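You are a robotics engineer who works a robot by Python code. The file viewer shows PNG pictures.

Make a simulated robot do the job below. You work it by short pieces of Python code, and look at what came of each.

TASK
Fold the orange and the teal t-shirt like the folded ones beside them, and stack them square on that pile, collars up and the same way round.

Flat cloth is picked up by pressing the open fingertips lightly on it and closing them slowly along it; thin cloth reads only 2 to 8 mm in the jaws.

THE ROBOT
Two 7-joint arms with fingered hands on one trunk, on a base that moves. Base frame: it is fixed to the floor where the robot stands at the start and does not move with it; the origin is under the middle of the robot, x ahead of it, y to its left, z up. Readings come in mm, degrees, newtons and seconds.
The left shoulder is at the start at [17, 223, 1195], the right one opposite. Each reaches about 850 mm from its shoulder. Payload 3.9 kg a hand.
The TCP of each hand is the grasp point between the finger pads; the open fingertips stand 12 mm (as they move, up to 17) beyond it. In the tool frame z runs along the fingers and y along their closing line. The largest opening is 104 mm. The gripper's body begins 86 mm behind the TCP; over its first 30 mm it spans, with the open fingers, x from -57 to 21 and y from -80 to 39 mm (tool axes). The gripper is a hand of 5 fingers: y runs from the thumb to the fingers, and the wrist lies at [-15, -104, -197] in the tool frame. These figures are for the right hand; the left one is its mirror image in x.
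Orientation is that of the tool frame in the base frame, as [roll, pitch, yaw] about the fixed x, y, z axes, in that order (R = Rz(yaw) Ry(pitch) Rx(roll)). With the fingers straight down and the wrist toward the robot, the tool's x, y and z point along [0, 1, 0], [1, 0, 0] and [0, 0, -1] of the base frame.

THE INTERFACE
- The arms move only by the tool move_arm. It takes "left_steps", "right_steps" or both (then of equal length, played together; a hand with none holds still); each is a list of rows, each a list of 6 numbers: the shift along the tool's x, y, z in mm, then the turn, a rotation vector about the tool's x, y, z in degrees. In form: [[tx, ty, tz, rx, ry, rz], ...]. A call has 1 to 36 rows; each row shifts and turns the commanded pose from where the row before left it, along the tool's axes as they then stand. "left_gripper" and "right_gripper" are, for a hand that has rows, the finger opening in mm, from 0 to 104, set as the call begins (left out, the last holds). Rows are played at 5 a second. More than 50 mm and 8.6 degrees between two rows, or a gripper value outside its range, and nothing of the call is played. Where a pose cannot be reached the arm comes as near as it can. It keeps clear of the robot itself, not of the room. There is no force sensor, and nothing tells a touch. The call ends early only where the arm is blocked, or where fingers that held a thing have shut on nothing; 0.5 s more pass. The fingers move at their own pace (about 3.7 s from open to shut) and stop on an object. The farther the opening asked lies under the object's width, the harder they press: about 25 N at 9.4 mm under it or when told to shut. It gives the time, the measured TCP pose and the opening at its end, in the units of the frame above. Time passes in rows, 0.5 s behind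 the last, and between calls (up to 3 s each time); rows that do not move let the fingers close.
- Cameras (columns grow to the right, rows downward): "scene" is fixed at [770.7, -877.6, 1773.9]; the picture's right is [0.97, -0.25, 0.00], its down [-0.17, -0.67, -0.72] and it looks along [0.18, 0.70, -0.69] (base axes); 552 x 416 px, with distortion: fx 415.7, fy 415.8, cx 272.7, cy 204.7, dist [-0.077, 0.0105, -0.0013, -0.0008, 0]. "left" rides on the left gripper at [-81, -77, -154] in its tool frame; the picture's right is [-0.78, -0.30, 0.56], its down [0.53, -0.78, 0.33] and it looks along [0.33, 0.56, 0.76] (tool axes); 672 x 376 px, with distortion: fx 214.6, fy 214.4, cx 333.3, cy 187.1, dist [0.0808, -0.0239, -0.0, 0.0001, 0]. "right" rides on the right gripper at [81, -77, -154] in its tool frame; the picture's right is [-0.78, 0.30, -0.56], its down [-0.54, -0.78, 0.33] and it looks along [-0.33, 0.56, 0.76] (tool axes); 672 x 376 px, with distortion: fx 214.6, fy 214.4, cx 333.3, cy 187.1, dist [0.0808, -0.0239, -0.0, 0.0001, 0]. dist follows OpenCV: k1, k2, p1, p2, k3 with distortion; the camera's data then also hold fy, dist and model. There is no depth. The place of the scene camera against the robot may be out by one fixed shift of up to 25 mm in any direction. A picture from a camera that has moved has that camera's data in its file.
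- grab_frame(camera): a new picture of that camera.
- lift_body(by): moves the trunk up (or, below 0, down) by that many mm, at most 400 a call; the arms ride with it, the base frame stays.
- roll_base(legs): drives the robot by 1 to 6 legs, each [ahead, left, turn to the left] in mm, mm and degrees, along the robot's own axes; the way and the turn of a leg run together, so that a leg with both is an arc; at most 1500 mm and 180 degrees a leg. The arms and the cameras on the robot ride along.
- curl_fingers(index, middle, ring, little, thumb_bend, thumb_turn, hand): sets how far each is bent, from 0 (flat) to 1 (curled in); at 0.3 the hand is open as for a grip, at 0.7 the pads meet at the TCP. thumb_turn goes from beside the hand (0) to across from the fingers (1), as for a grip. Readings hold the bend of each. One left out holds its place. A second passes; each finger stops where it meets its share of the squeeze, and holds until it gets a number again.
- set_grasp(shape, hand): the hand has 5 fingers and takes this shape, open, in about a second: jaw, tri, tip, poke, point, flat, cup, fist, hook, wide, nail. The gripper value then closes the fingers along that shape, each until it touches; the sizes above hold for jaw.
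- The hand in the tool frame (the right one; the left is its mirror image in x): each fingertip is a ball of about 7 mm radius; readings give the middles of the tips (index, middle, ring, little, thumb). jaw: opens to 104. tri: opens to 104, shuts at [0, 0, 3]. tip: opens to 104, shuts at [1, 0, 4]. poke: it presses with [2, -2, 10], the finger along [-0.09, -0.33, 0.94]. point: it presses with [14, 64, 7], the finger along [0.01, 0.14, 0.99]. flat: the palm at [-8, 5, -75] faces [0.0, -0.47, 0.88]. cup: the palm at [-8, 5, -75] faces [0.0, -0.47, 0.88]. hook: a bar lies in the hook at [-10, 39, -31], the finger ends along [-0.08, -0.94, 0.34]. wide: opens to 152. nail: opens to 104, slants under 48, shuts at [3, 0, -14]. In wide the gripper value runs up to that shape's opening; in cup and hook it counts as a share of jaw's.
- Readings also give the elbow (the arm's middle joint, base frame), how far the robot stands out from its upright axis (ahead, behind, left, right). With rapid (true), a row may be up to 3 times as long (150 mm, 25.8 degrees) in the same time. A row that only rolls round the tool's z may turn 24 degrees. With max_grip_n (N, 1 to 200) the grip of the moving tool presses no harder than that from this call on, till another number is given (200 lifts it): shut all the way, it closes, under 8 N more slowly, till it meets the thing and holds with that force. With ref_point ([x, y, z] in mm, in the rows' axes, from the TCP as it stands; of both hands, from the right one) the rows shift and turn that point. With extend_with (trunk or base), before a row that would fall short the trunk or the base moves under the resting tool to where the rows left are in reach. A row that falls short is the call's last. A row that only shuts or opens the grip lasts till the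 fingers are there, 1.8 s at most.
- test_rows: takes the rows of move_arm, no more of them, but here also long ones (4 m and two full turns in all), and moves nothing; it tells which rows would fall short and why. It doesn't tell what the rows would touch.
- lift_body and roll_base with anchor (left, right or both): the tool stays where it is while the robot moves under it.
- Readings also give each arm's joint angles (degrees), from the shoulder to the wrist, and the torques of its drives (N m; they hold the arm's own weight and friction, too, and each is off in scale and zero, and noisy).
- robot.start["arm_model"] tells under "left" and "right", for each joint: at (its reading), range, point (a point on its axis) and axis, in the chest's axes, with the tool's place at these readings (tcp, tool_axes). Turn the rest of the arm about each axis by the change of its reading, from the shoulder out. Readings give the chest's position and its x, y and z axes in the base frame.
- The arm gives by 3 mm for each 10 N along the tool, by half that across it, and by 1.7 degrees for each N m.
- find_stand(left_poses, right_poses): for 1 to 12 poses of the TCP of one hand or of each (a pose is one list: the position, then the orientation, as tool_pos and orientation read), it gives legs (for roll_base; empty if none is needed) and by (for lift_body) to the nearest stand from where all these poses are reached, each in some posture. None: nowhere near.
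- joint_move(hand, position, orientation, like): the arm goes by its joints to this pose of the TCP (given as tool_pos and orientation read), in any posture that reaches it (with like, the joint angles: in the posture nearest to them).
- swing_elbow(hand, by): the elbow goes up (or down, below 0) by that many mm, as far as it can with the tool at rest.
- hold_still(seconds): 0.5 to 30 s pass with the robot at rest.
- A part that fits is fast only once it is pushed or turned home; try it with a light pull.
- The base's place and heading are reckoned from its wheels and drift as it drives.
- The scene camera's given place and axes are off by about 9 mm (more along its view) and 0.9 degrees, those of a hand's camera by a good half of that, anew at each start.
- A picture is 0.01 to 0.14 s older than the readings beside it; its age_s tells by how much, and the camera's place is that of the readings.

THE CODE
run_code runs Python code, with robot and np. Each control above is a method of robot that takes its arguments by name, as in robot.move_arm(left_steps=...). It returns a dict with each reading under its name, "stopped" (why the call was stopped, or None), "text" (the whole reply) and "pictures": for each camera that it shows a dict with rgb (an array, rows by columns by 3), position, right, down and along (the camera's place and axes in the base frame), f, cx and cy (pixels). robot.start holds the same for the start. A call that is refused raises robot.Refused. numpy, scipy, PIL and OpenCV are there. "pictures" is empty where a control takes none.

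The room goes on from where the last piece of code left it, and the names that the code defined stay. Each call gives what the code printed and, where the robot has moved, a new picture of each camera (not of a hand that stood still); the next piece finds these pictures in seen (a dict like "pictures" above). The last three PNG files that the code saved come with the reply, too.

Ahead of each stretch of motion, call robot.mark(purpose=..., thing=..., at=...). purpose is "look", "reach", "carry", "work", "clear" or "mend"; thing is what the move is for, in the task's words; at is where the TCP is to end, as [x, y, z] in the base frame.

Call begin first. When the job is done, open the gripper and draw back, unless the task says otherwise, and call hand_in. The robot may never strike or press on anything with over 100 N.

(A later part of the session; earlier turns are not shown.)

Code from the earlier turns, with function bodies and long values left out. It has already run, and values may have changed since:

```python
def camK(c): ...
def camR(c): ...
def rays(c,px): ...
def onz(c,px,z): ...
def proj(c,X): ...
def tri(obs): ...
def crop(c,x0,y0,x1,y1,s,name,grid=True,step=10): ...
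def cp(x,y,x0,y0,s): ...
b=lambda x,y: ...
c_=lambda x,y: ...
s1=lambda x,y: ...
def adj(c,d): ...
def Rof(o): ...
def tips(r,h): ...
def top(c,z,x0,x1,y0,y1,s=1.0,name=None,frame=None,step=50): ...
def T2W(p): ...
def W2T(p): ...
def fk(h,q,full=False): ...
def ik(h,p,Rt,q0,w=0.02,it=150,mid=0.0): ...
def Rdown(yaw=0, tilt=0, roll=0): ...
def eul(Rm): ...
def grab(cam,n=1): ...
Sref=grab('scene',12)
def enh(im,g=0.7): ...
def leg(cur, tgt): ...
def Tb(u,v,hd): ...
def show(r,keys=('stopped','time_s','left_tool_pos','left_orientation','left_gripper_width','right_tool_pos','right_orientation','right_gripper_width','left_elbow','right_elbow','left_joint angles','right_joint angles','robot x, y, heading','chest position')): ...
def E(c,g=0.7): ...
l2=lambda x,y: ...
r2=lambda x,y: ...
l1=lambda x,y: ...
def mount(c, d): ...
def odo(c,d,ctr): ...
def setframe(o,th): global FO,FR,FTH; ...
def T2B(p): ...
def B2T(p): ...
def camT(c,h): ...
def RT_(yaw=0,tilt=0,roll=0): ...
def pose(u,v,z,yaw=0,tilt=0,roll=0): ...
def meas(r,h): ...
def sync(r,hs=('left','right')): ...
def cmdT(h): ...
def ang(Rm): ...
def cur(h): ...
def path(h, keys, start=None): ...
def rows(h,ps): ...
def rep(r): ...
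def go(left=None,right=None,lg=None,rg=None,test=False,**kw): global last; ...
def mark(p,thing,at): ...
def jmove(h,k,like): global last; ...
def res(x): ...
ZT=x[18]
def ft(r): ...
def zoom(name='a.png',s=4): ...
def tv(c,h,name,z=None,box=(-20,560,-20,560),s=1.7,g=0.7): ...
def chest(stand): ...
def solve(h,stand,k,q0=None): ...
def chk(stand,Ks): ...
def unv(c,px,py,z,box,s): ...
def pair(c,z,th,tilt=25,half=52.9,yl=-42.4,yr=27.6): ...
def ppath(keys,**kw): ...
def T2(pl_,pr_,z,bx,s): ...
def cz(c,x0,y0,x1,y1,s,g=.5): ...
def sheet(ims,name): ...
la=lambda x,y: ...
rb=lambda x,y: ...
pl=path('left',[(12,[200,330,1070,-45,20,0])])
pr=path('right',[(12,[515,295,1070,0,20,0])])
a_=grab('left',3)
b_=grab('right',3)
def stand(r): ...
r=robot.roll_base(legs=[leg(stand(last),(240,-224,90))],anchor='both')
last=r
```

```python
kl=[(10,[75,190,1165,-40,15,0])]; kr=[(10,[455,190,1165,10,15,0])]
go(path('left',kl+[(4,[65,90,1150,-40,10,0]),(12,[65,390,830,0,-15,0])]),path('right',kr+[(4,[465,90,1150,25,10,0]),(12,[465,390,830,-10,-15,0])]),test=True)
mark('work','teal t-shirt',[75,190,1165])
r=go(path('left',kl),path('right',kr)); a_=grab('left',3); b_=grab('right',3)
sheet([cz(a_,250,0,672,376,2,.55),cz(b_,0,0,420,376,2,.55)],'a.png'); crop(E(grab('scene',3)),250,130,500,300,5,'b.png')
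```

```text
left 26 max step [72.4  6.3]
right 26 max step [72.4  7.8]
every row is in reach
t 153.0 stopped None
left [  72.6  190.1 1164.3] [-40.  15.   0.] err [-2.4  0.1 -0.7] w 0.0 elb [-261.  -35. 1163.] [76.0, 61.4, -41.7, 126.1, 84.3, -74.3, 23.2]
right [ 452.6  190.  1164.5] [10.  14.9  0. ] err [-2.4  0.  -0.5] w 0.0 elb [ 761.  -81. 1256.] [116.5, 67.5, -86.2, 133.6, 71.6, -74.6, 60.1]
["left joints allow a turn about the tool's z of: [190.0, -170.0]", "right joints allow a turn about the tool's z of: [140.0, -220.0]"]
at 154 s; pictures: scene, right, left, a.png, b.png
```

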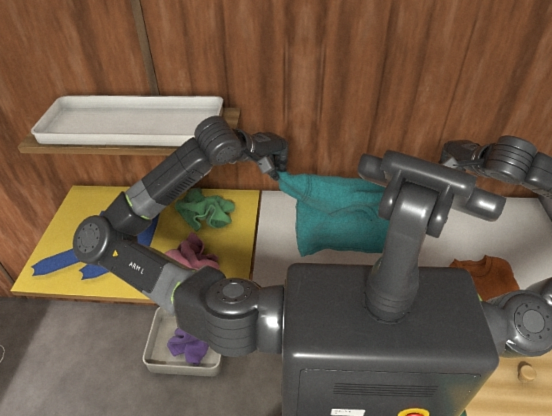

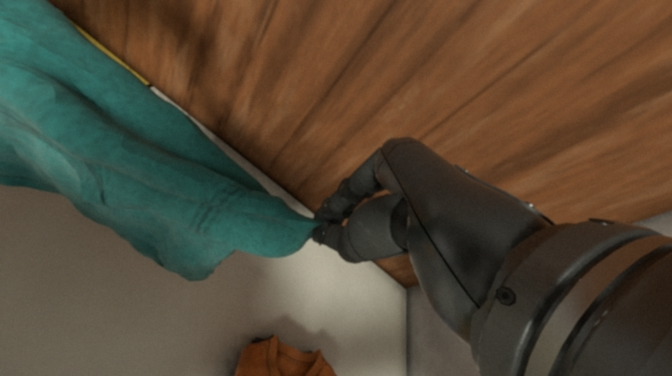

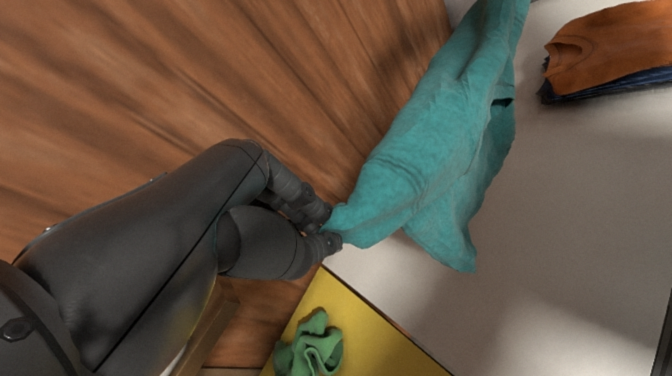

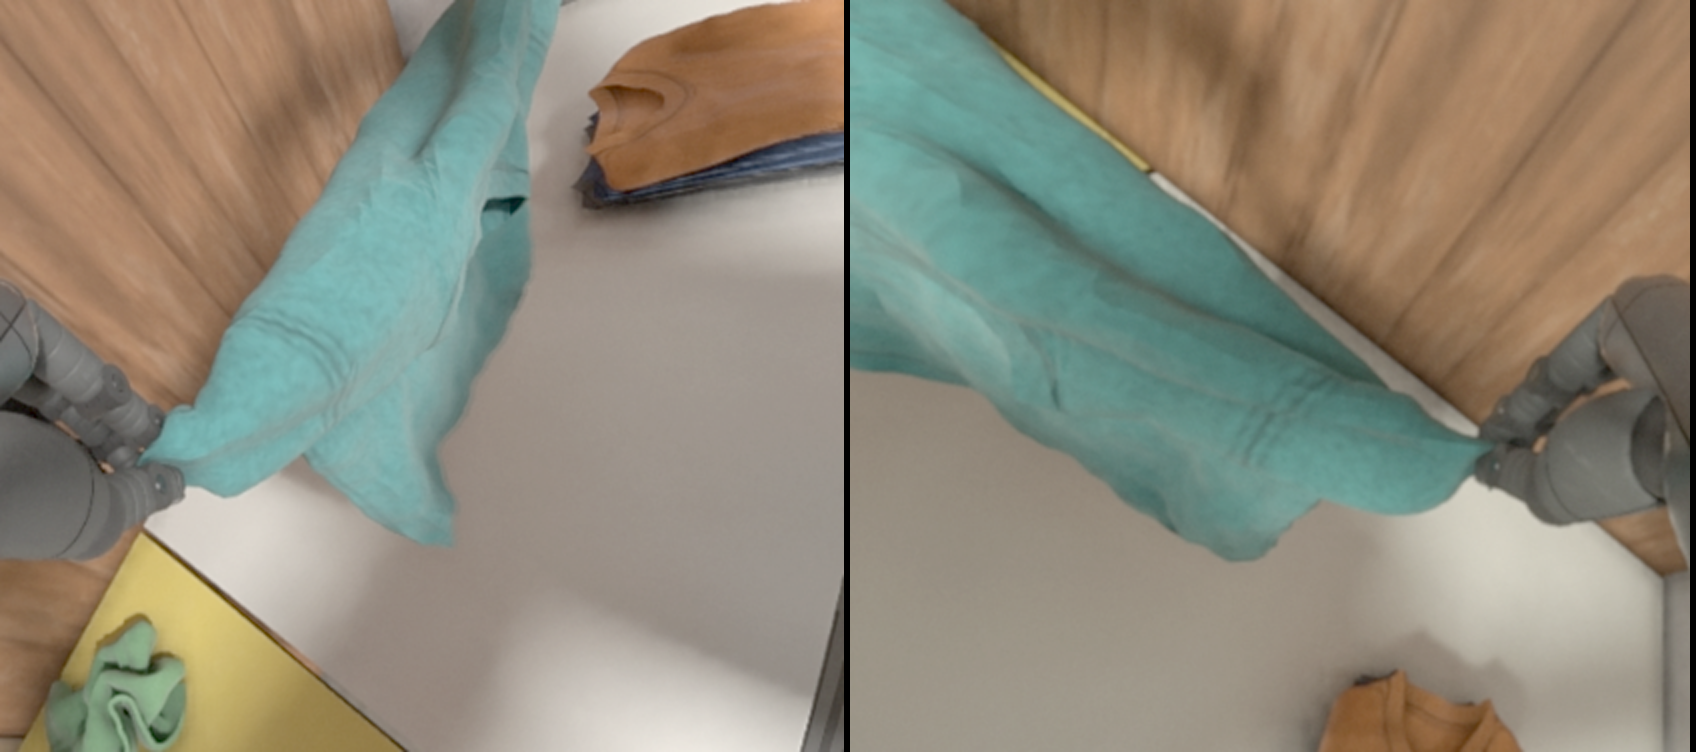

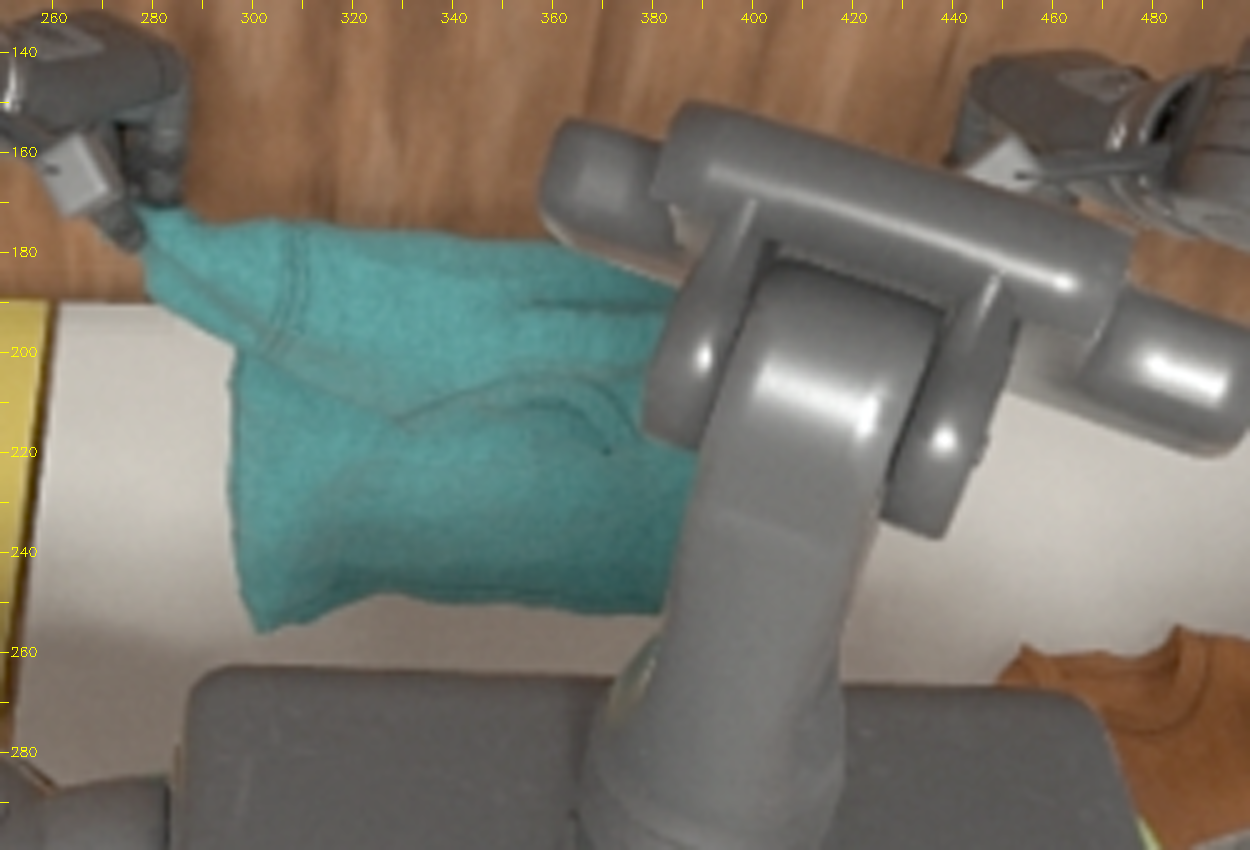

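```python
Lq=camT(a_,'left'); Rq=camT(b_,'right'); Sq=camT(grab('scene',3),'scene'); St=camT(Sref,'scene')
print('ref back right',onz(St,s1(1540,140),801),'ywall',onz(St,c_(1560,121),801), 'front',onz(St,[s1(86,793),s1(800,815),s1(1600,832)],801))
_=top(E(Lq,.6),801,-150,800,-60,600,1.6,'a.png'); _=top(E(Rq,.6),801,-50,1050,-60,600,1.4,'b.png'); _=top(E(St,.6),801,-50,1050,-60,600,1.4,'c.png')
print(tri([(Lq,(476,272)),(Sq,(302,255))]))
```

```text
ref back right [[976.86902813 532.33616929 801.        ]] ywall [[ -6.44222321 538.58331159 801.        ]] front [[ -2.07409504  -3.191234   801.        ]
 [368.13486886  -3.23230925 801.        ]
 [790.61392325  -7.16412886 801.        ]]
(array([136.22110192, 155.39995338, 912.66570236]), [1.7, 1.7])
at 154 s; pictures: a.png, b.png, c.png
```

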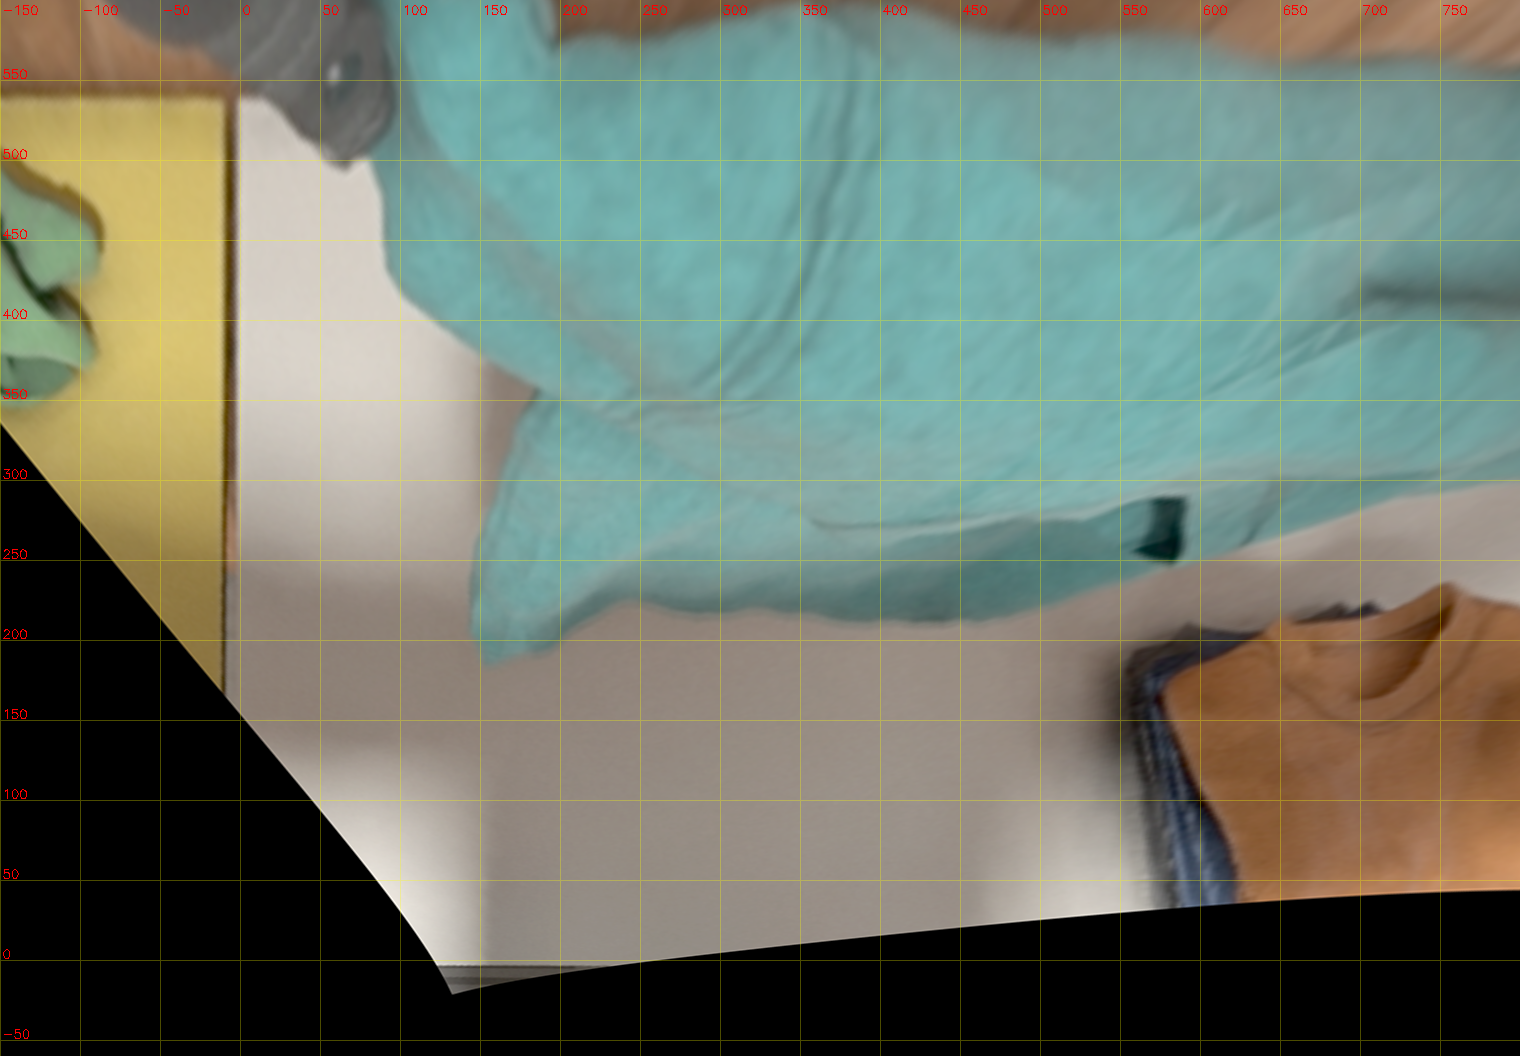

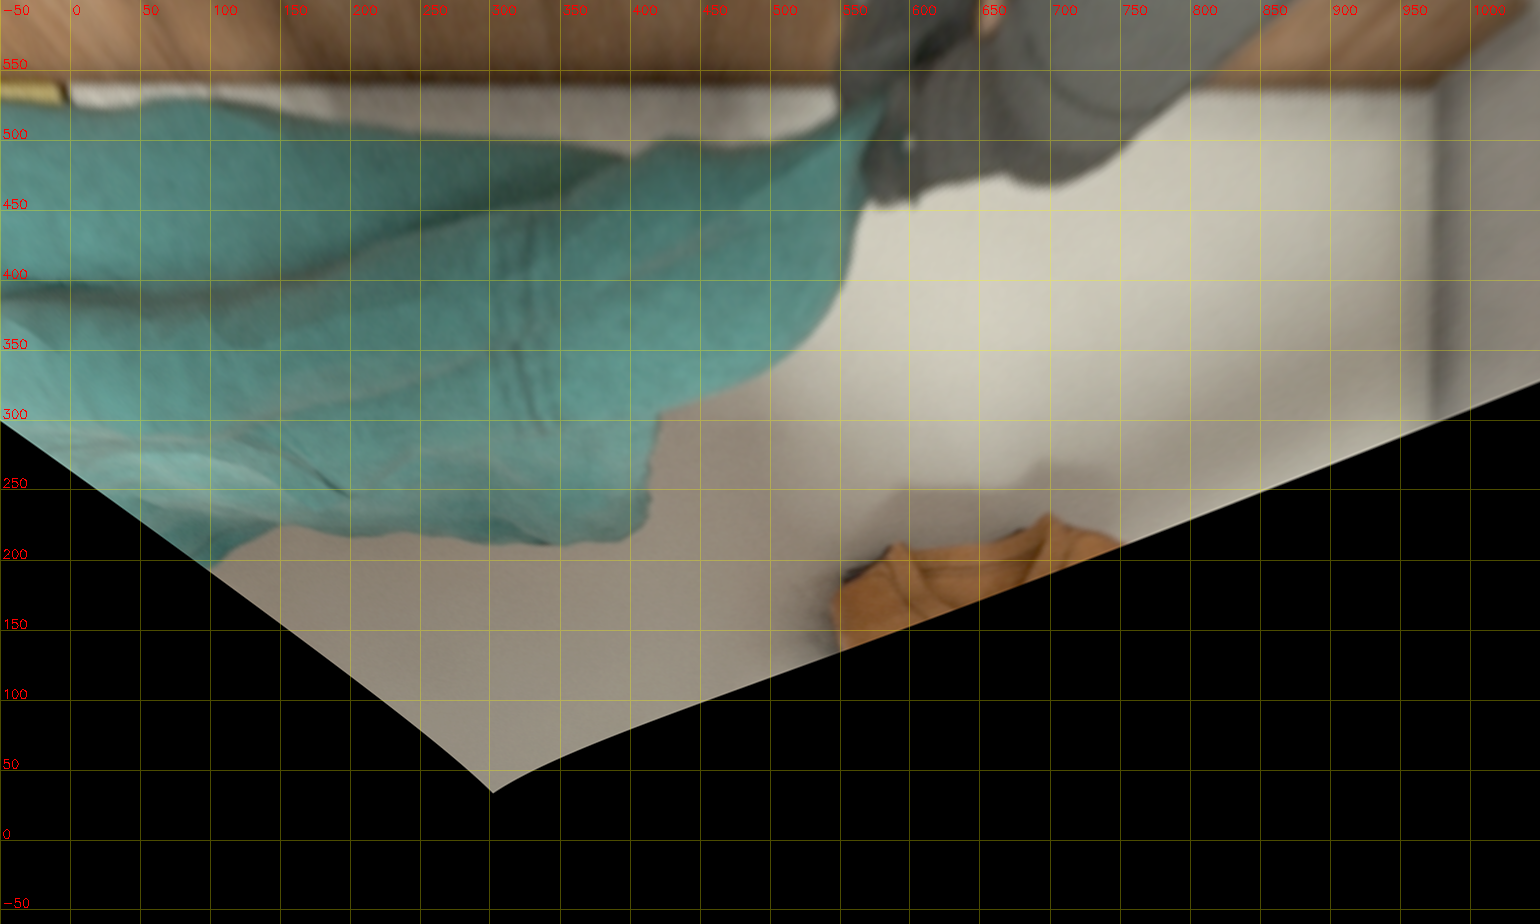

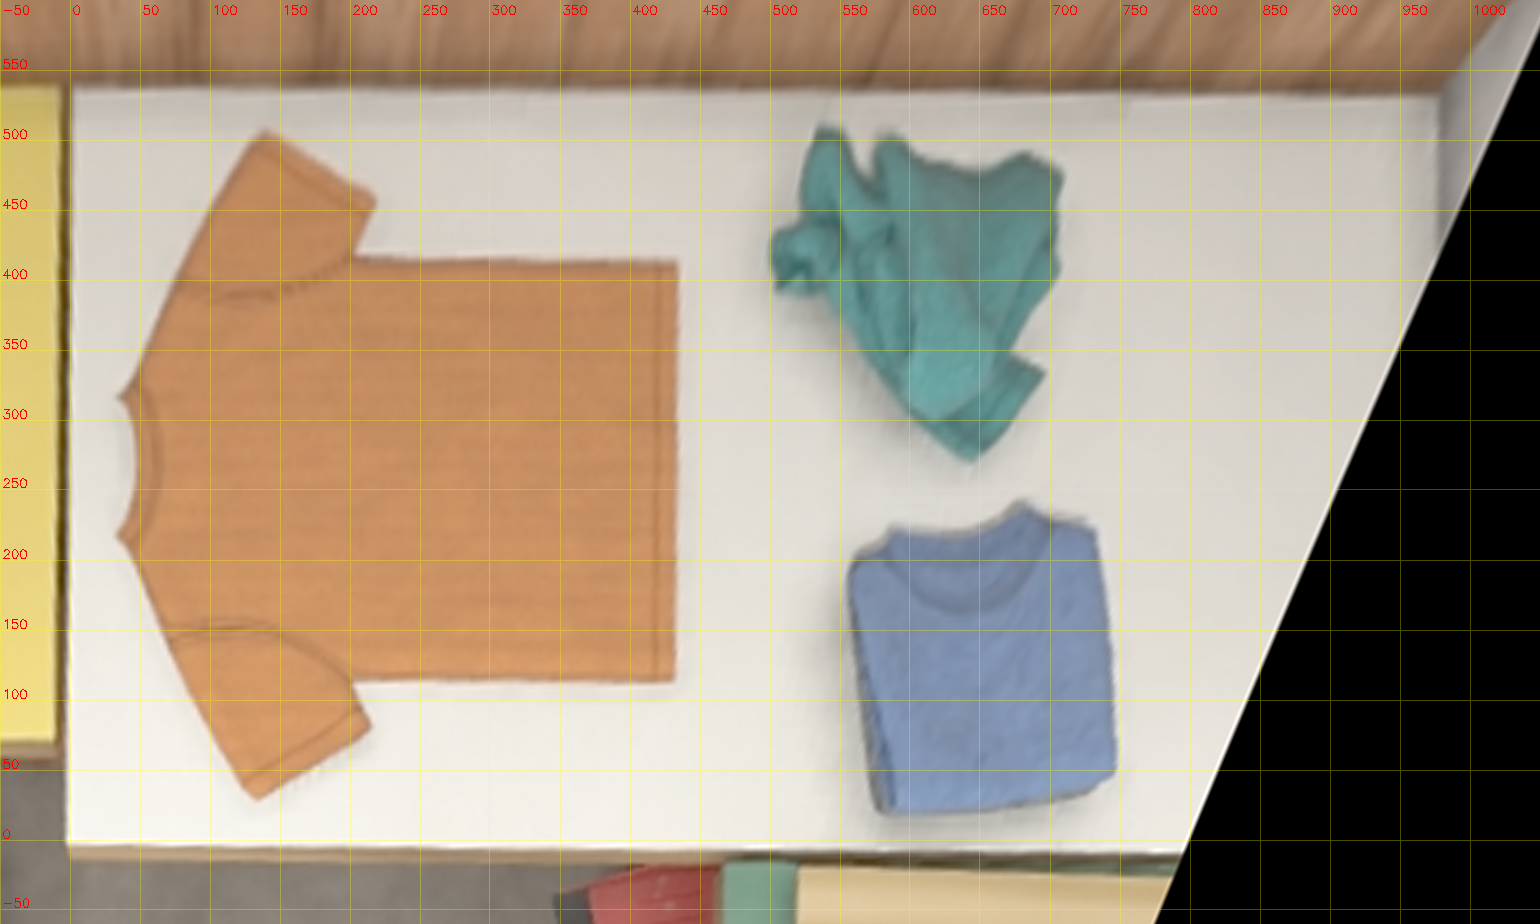

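```python
def both(keys): return path('left',[(n,a) for n,a,b in keys]),path('right',[(n,b) for n,a,b in keys])
sync(last)
K=[(6,[70,75,1090,-45,10,0],[454,75,1090,25,10,0]),(2,[70,88,1056,-45,10,0],[454,88,1056,25,10,0]),(3,[70,165,1008,-42,8,0],[454,165,1008,20,8,0]),(4,[70,265,922,-38,4,0],[454,265,922,12,4,0]),(4,[69,345,848,-35,0,0],[455,345,848,5,0,0]),(2,[69,366,826,-35,0,0],[455,366,826,5,0,0])]
pl,pr=both(K); go(pl,pr,test=True)
mark('work','teal t-shirt',[69,366,826])
r=go(pl,pr); a_=grab('left',3); b_=grab('right',3)
bx=(-20,560,-20,560)
_=tv(a_,'left','b.png',z=ZT+6,box=bx,s=1.8,g=.55); _=tv(b_,'right','c.png',z=ZT+6,box=bx,s=1.8,g=.55)
```

```text
left 21 max step [36.5  2. ]
right 21 max step [36.5  4.4]
left hand would fall short: row 5, 6 (row 5: joint 4 at its end (1 is at the shoulder); short by 18.0 mm and 1.0 degrees; another posture of the arm reaches the last pose; with extend_with the robot looks for a place from which the rows are in reach)
right hand would fall short: row 3, 4, 5, 6 (row 3: joint 4 at its end (1 is at the shoulder); short by 19.0 mm and 2.0 degrees; another posture of the arm reaches the last pose; with extend_with the robot looks for a place from which the rows are in reach)
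t 155.5 stopped None
left [  71.2  103.7 1131.5] [-43.6  11.6   0. ] err [   2.2 -262.3  305.5] w 0.0 elb [-288.  -92. 1169.] [70.9, 72.2, -37.5, 141.1, 91.0, -71.3, 26.7]
right [ 454.   119.1 1141. ] [18.9 12.1  0.1] err [  -1.  -246.9  315. ] w 0.0 elb [ 781. -131. 1233.] [115.9, 77.9, -82.9, 143.8, 80.9, -71.6, 52.1]
['right hand out of reach, approached as far as the arm can: row 3 (row 3: joint 4 at its end (1 is at the shoulder); short by 19.0 mm and 2.0 degrees)', "left joints allow a turn about the tool's z of: [210.0, -10.0]", "right joints allow a turn about the tool's z of: [0.0, -230.0]"]
!! resync
at 157 s; pictures: scene, right, left, b.png, c.png
```

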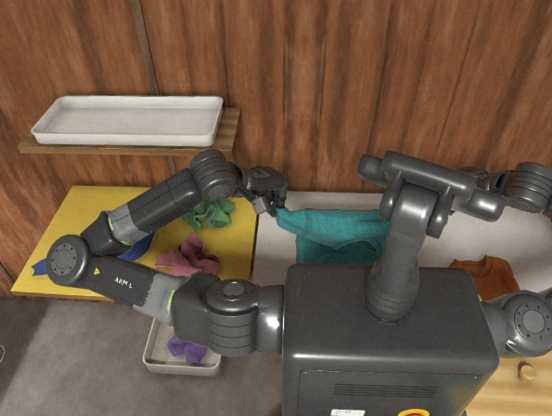

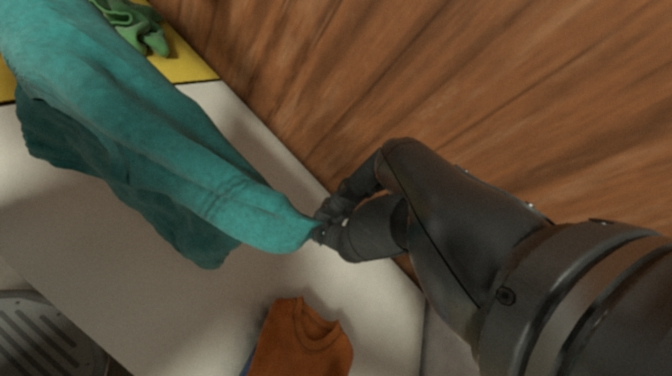

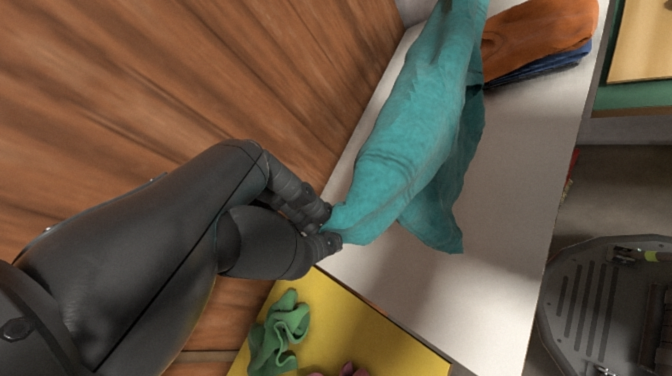

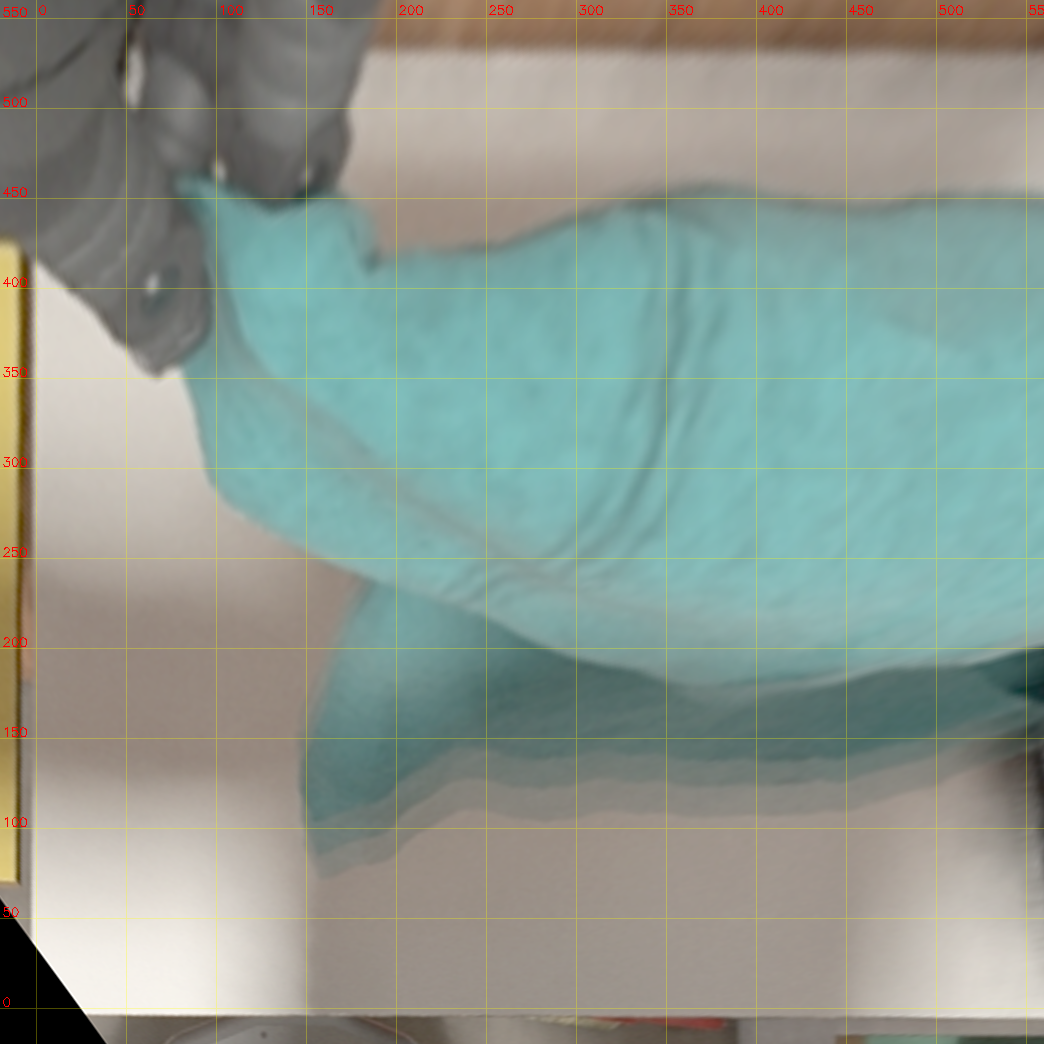

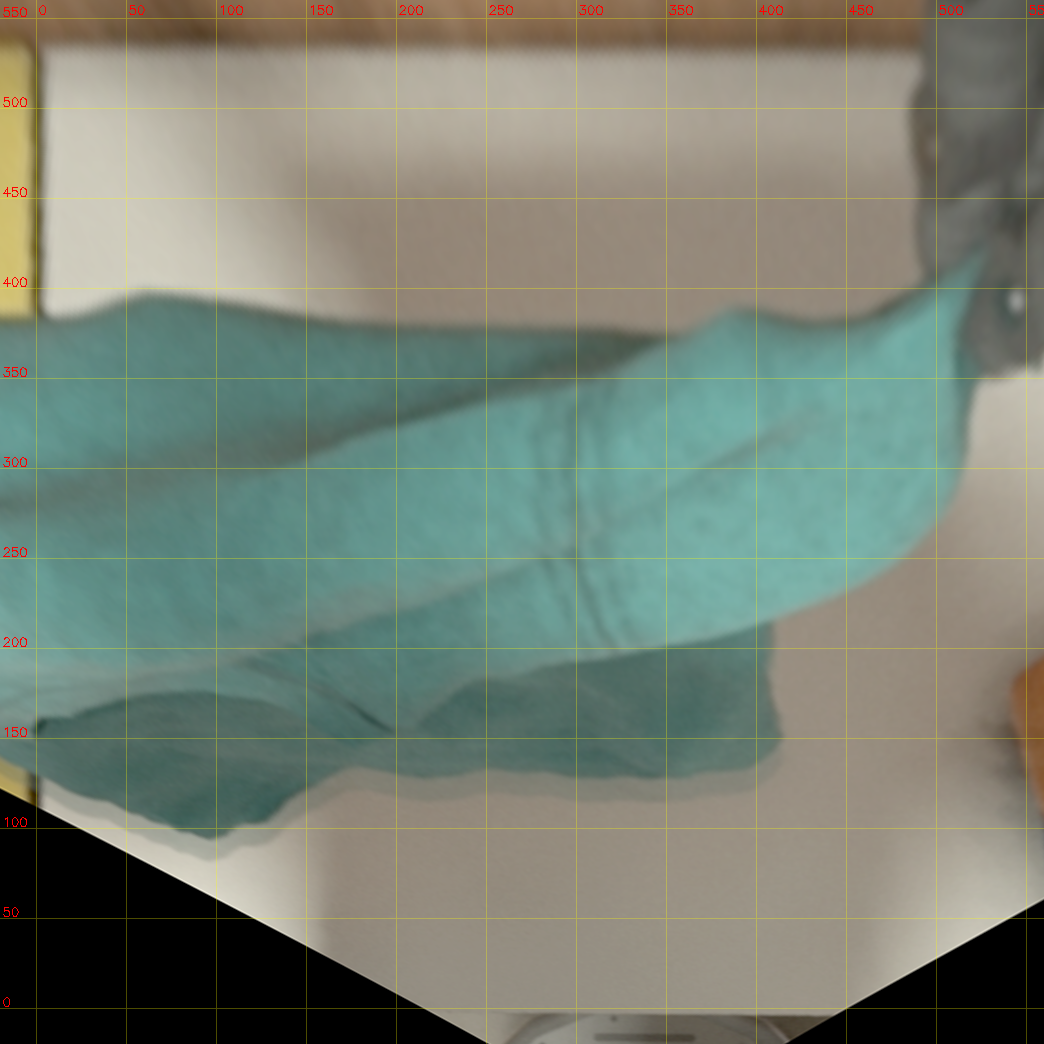

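```python
def ok(left=None,right=None):
    a={}
    for h,ps in(('left',left),('right',right)):
        if ps is not None:
            a[h+'_steps'],_=rows(h,ps); A=np.array(a[h+'_steps']); m=(np.linalg.norm(A[:,:3],axis=1).max(),np.linalg.norm(A[:,3:],axis=1).max())
            if m[0]>49.5 or m[1]>8.55 or len(A)>36: print(h,'step too long',m,len(A)); return False
    t=robot.test_rows(**a)['text']
    if not t.startswith('every row'): print(t); return False
    return True
def run(left=None,right=None,lg=None,rg=None,**kw):
    assert ok(left,right),'not played'
    return go(left,right,lg,rg,**kw)
sync(last)
K=[(5,[70,88,1085,-48,-12,0],[454,88,1085,28,-12,0]),(2,[70,96,1056,-48,-12,0],[454,96,1056,28,-12,0]),(3,[70,172,1008,-44,-10,0],[454,172,1008,22,-10,0]),(4,[70,270,922,-38,-5,0],[454,270,922,12,-5,0]),(4,[69,347,848,-35,0,0],[455,347,848,5,0,0]),(2,[69,368,826,-35,0,0],[455,368,826,5,0,0])]
pl,pr=both(K)
mark('work','teal t-shirt',[69,368,826])
r=run(pl,pr); a_=grab('left',3); b_=grab('right',3)
bx=(-20,560,-20,560)
_=tv(a_,'left','b.png',z=ZT+6,box=bx,s=1.8,g=.55); _=tv(b_,'right','c.png',z=ZT+6,box=bx,s=1.8,g=.55)
```

```text
t 162.2 stopped None
left [ 67.5 367.6 825.9] [-34.9  -0.2   0.1] err [-1.5 -0.4 -0.1] w 0.0 elb [-158.   28. 1043.] [56.5, 35.9, -62.0, 75.9, 62.5, -51.5, -1.3]
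right [456.7 368.7 824.8] [ 4.9 -0.3 -0.4] err [ 1.7  0.7 -1.2] w 0.0 elb [ 661.   49. 1135.] [79.8, 39.7, -102.8, 82.1, 49.9, -44.1, 58.5]
["left joints allow a turn about the tool's z of: [60.0, -140.0]", "right joints allow a turn about the tool's z of: [110.0, -20.0]"]
at 162 s; pictures: scene, right, left, b.png, c.png
```

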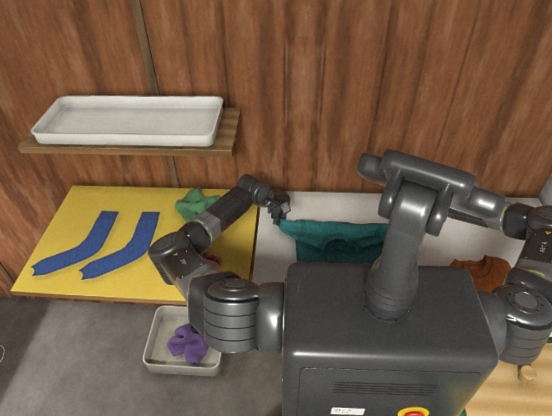

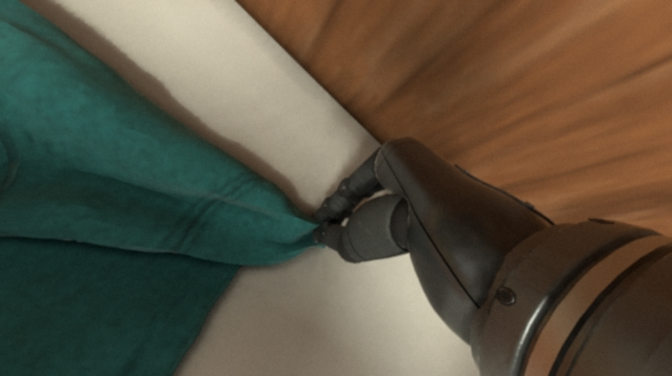

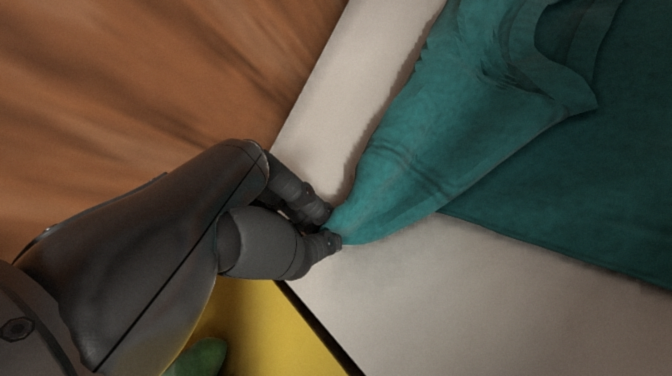

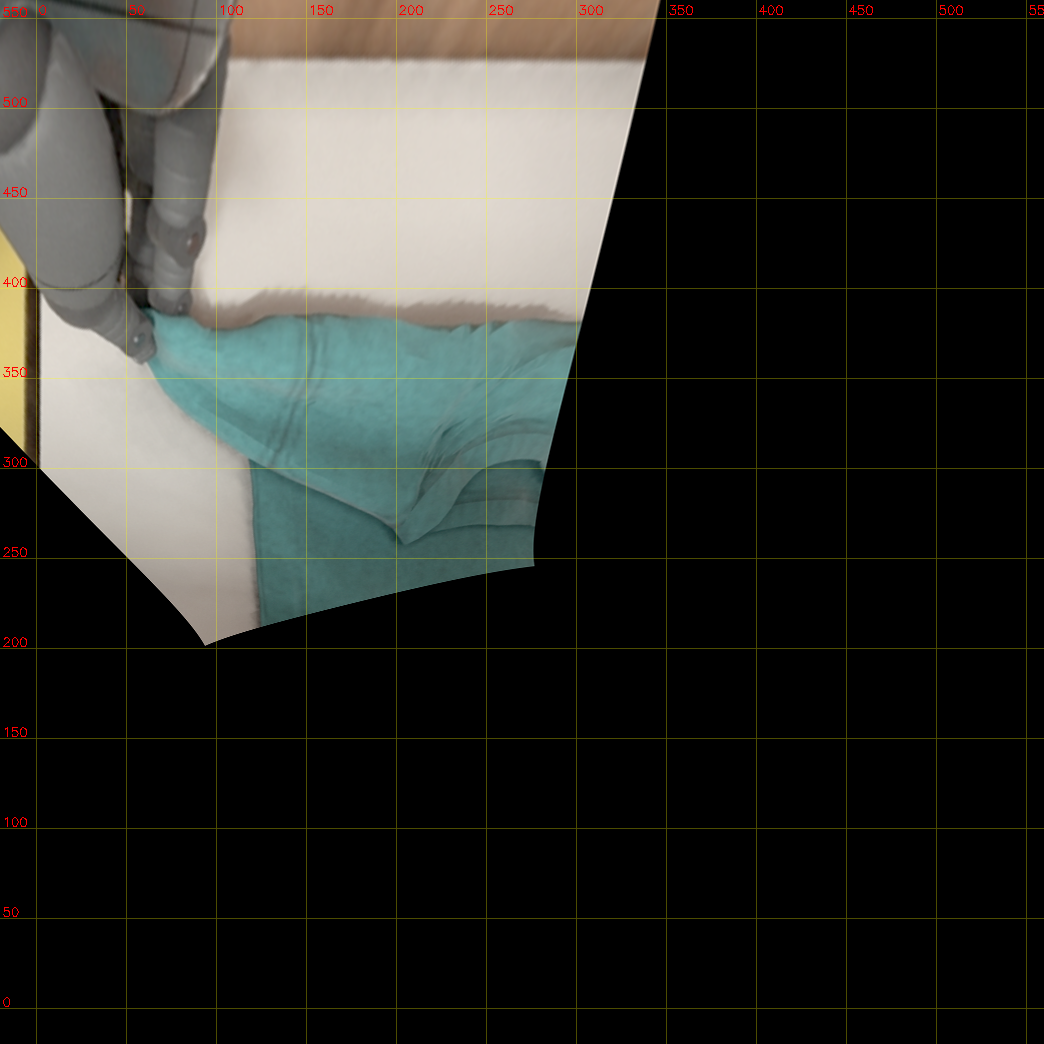

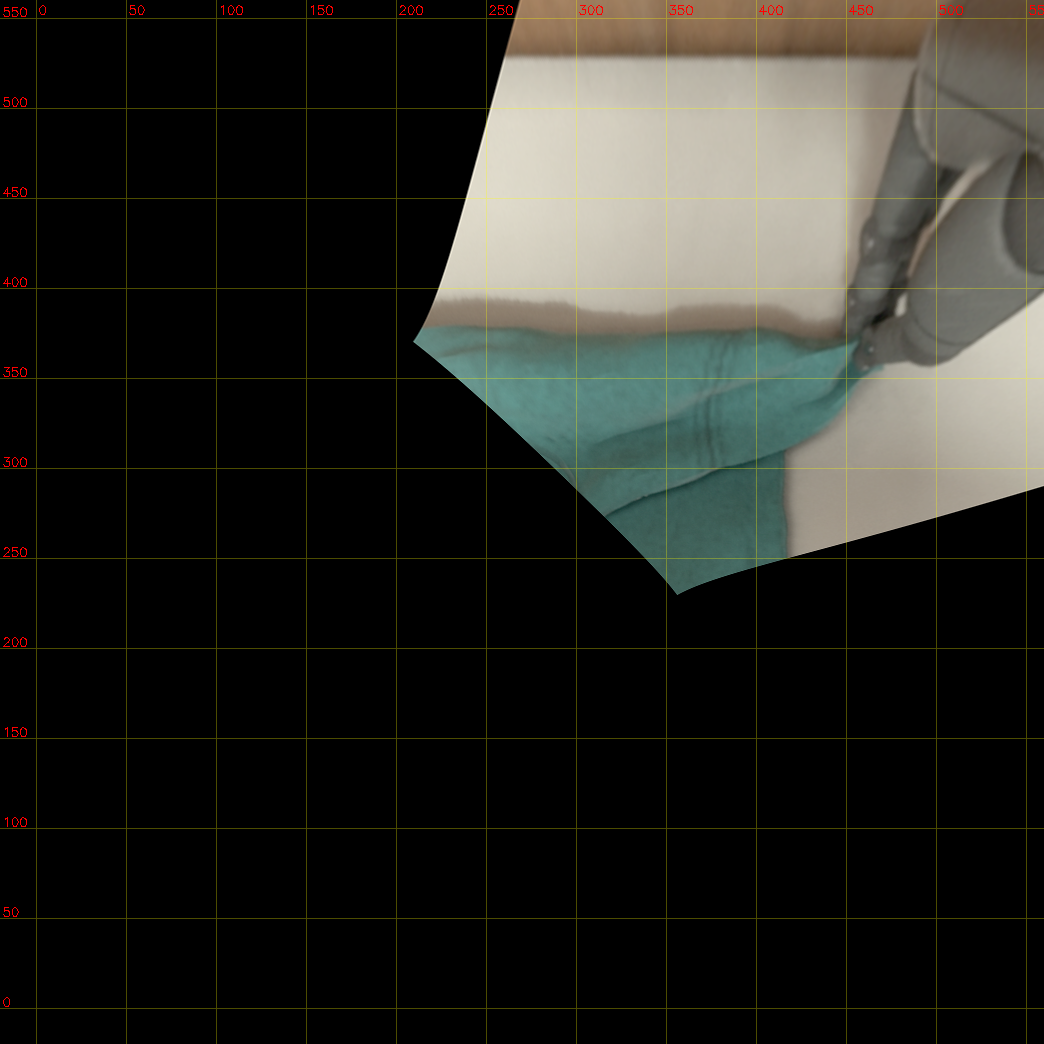

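```python
K=[(4,[67,368,828,-35,0,0],[457,368,828,5,0,0]),(3,[70,360,875,-33,3,0],[455,360,875,8,3,0]),(7,[150,250,900,-28,15,0],[375,250,900,25,15,0])]
pl,pr=both(K)
mark('reach','teal t-shirt',[150,250,900])
r=run(pl,pr,30,30); a_=grab('left',6); b_=grab('right',6); Lq=camT(a_,'left'); Rq=camT(b_,'right')
bx=(20,520,60,440)
_=tv(a_,'left','b.png',z=ZT+8,box=bx,s=2.6,g=.5); _=tv(b_,'right','c.png',z=ZT+8,box=bx,s=2.6,g=.5)
sheet([cz(a_,300,0,600,300,3,.5),cz(b_,70,0,370,300,3,.5)],'a.png')
```

```text
t 165.6 stopped None
left [149.6 250.  900.4] [-28.   15.1   0. ] err [-0.4 -0.   0.4] w 31.7 elb [-195.  -28. 1017.] [43.7, 43.8, -58.2, 119.3, 26.8, -58.9, 41.5]
right [375.9 251.4 899.2] [24.9 15.  -0.1] err [ 0.9  1.4 -0.8] w 31.5 elb [ 718.   -7. 1139.] [77.0, 53.7, -98.8, 119.8, 22.7, -46.0, 69.2]
["left joints allow a turn about the tool's z of: [220.0, -90.0]", "right joints allow a turn about the tool's z of: [120.0, -40.0]"]
at 166 s; pictures: scene, right, left, b.png, c.png, a.png
```

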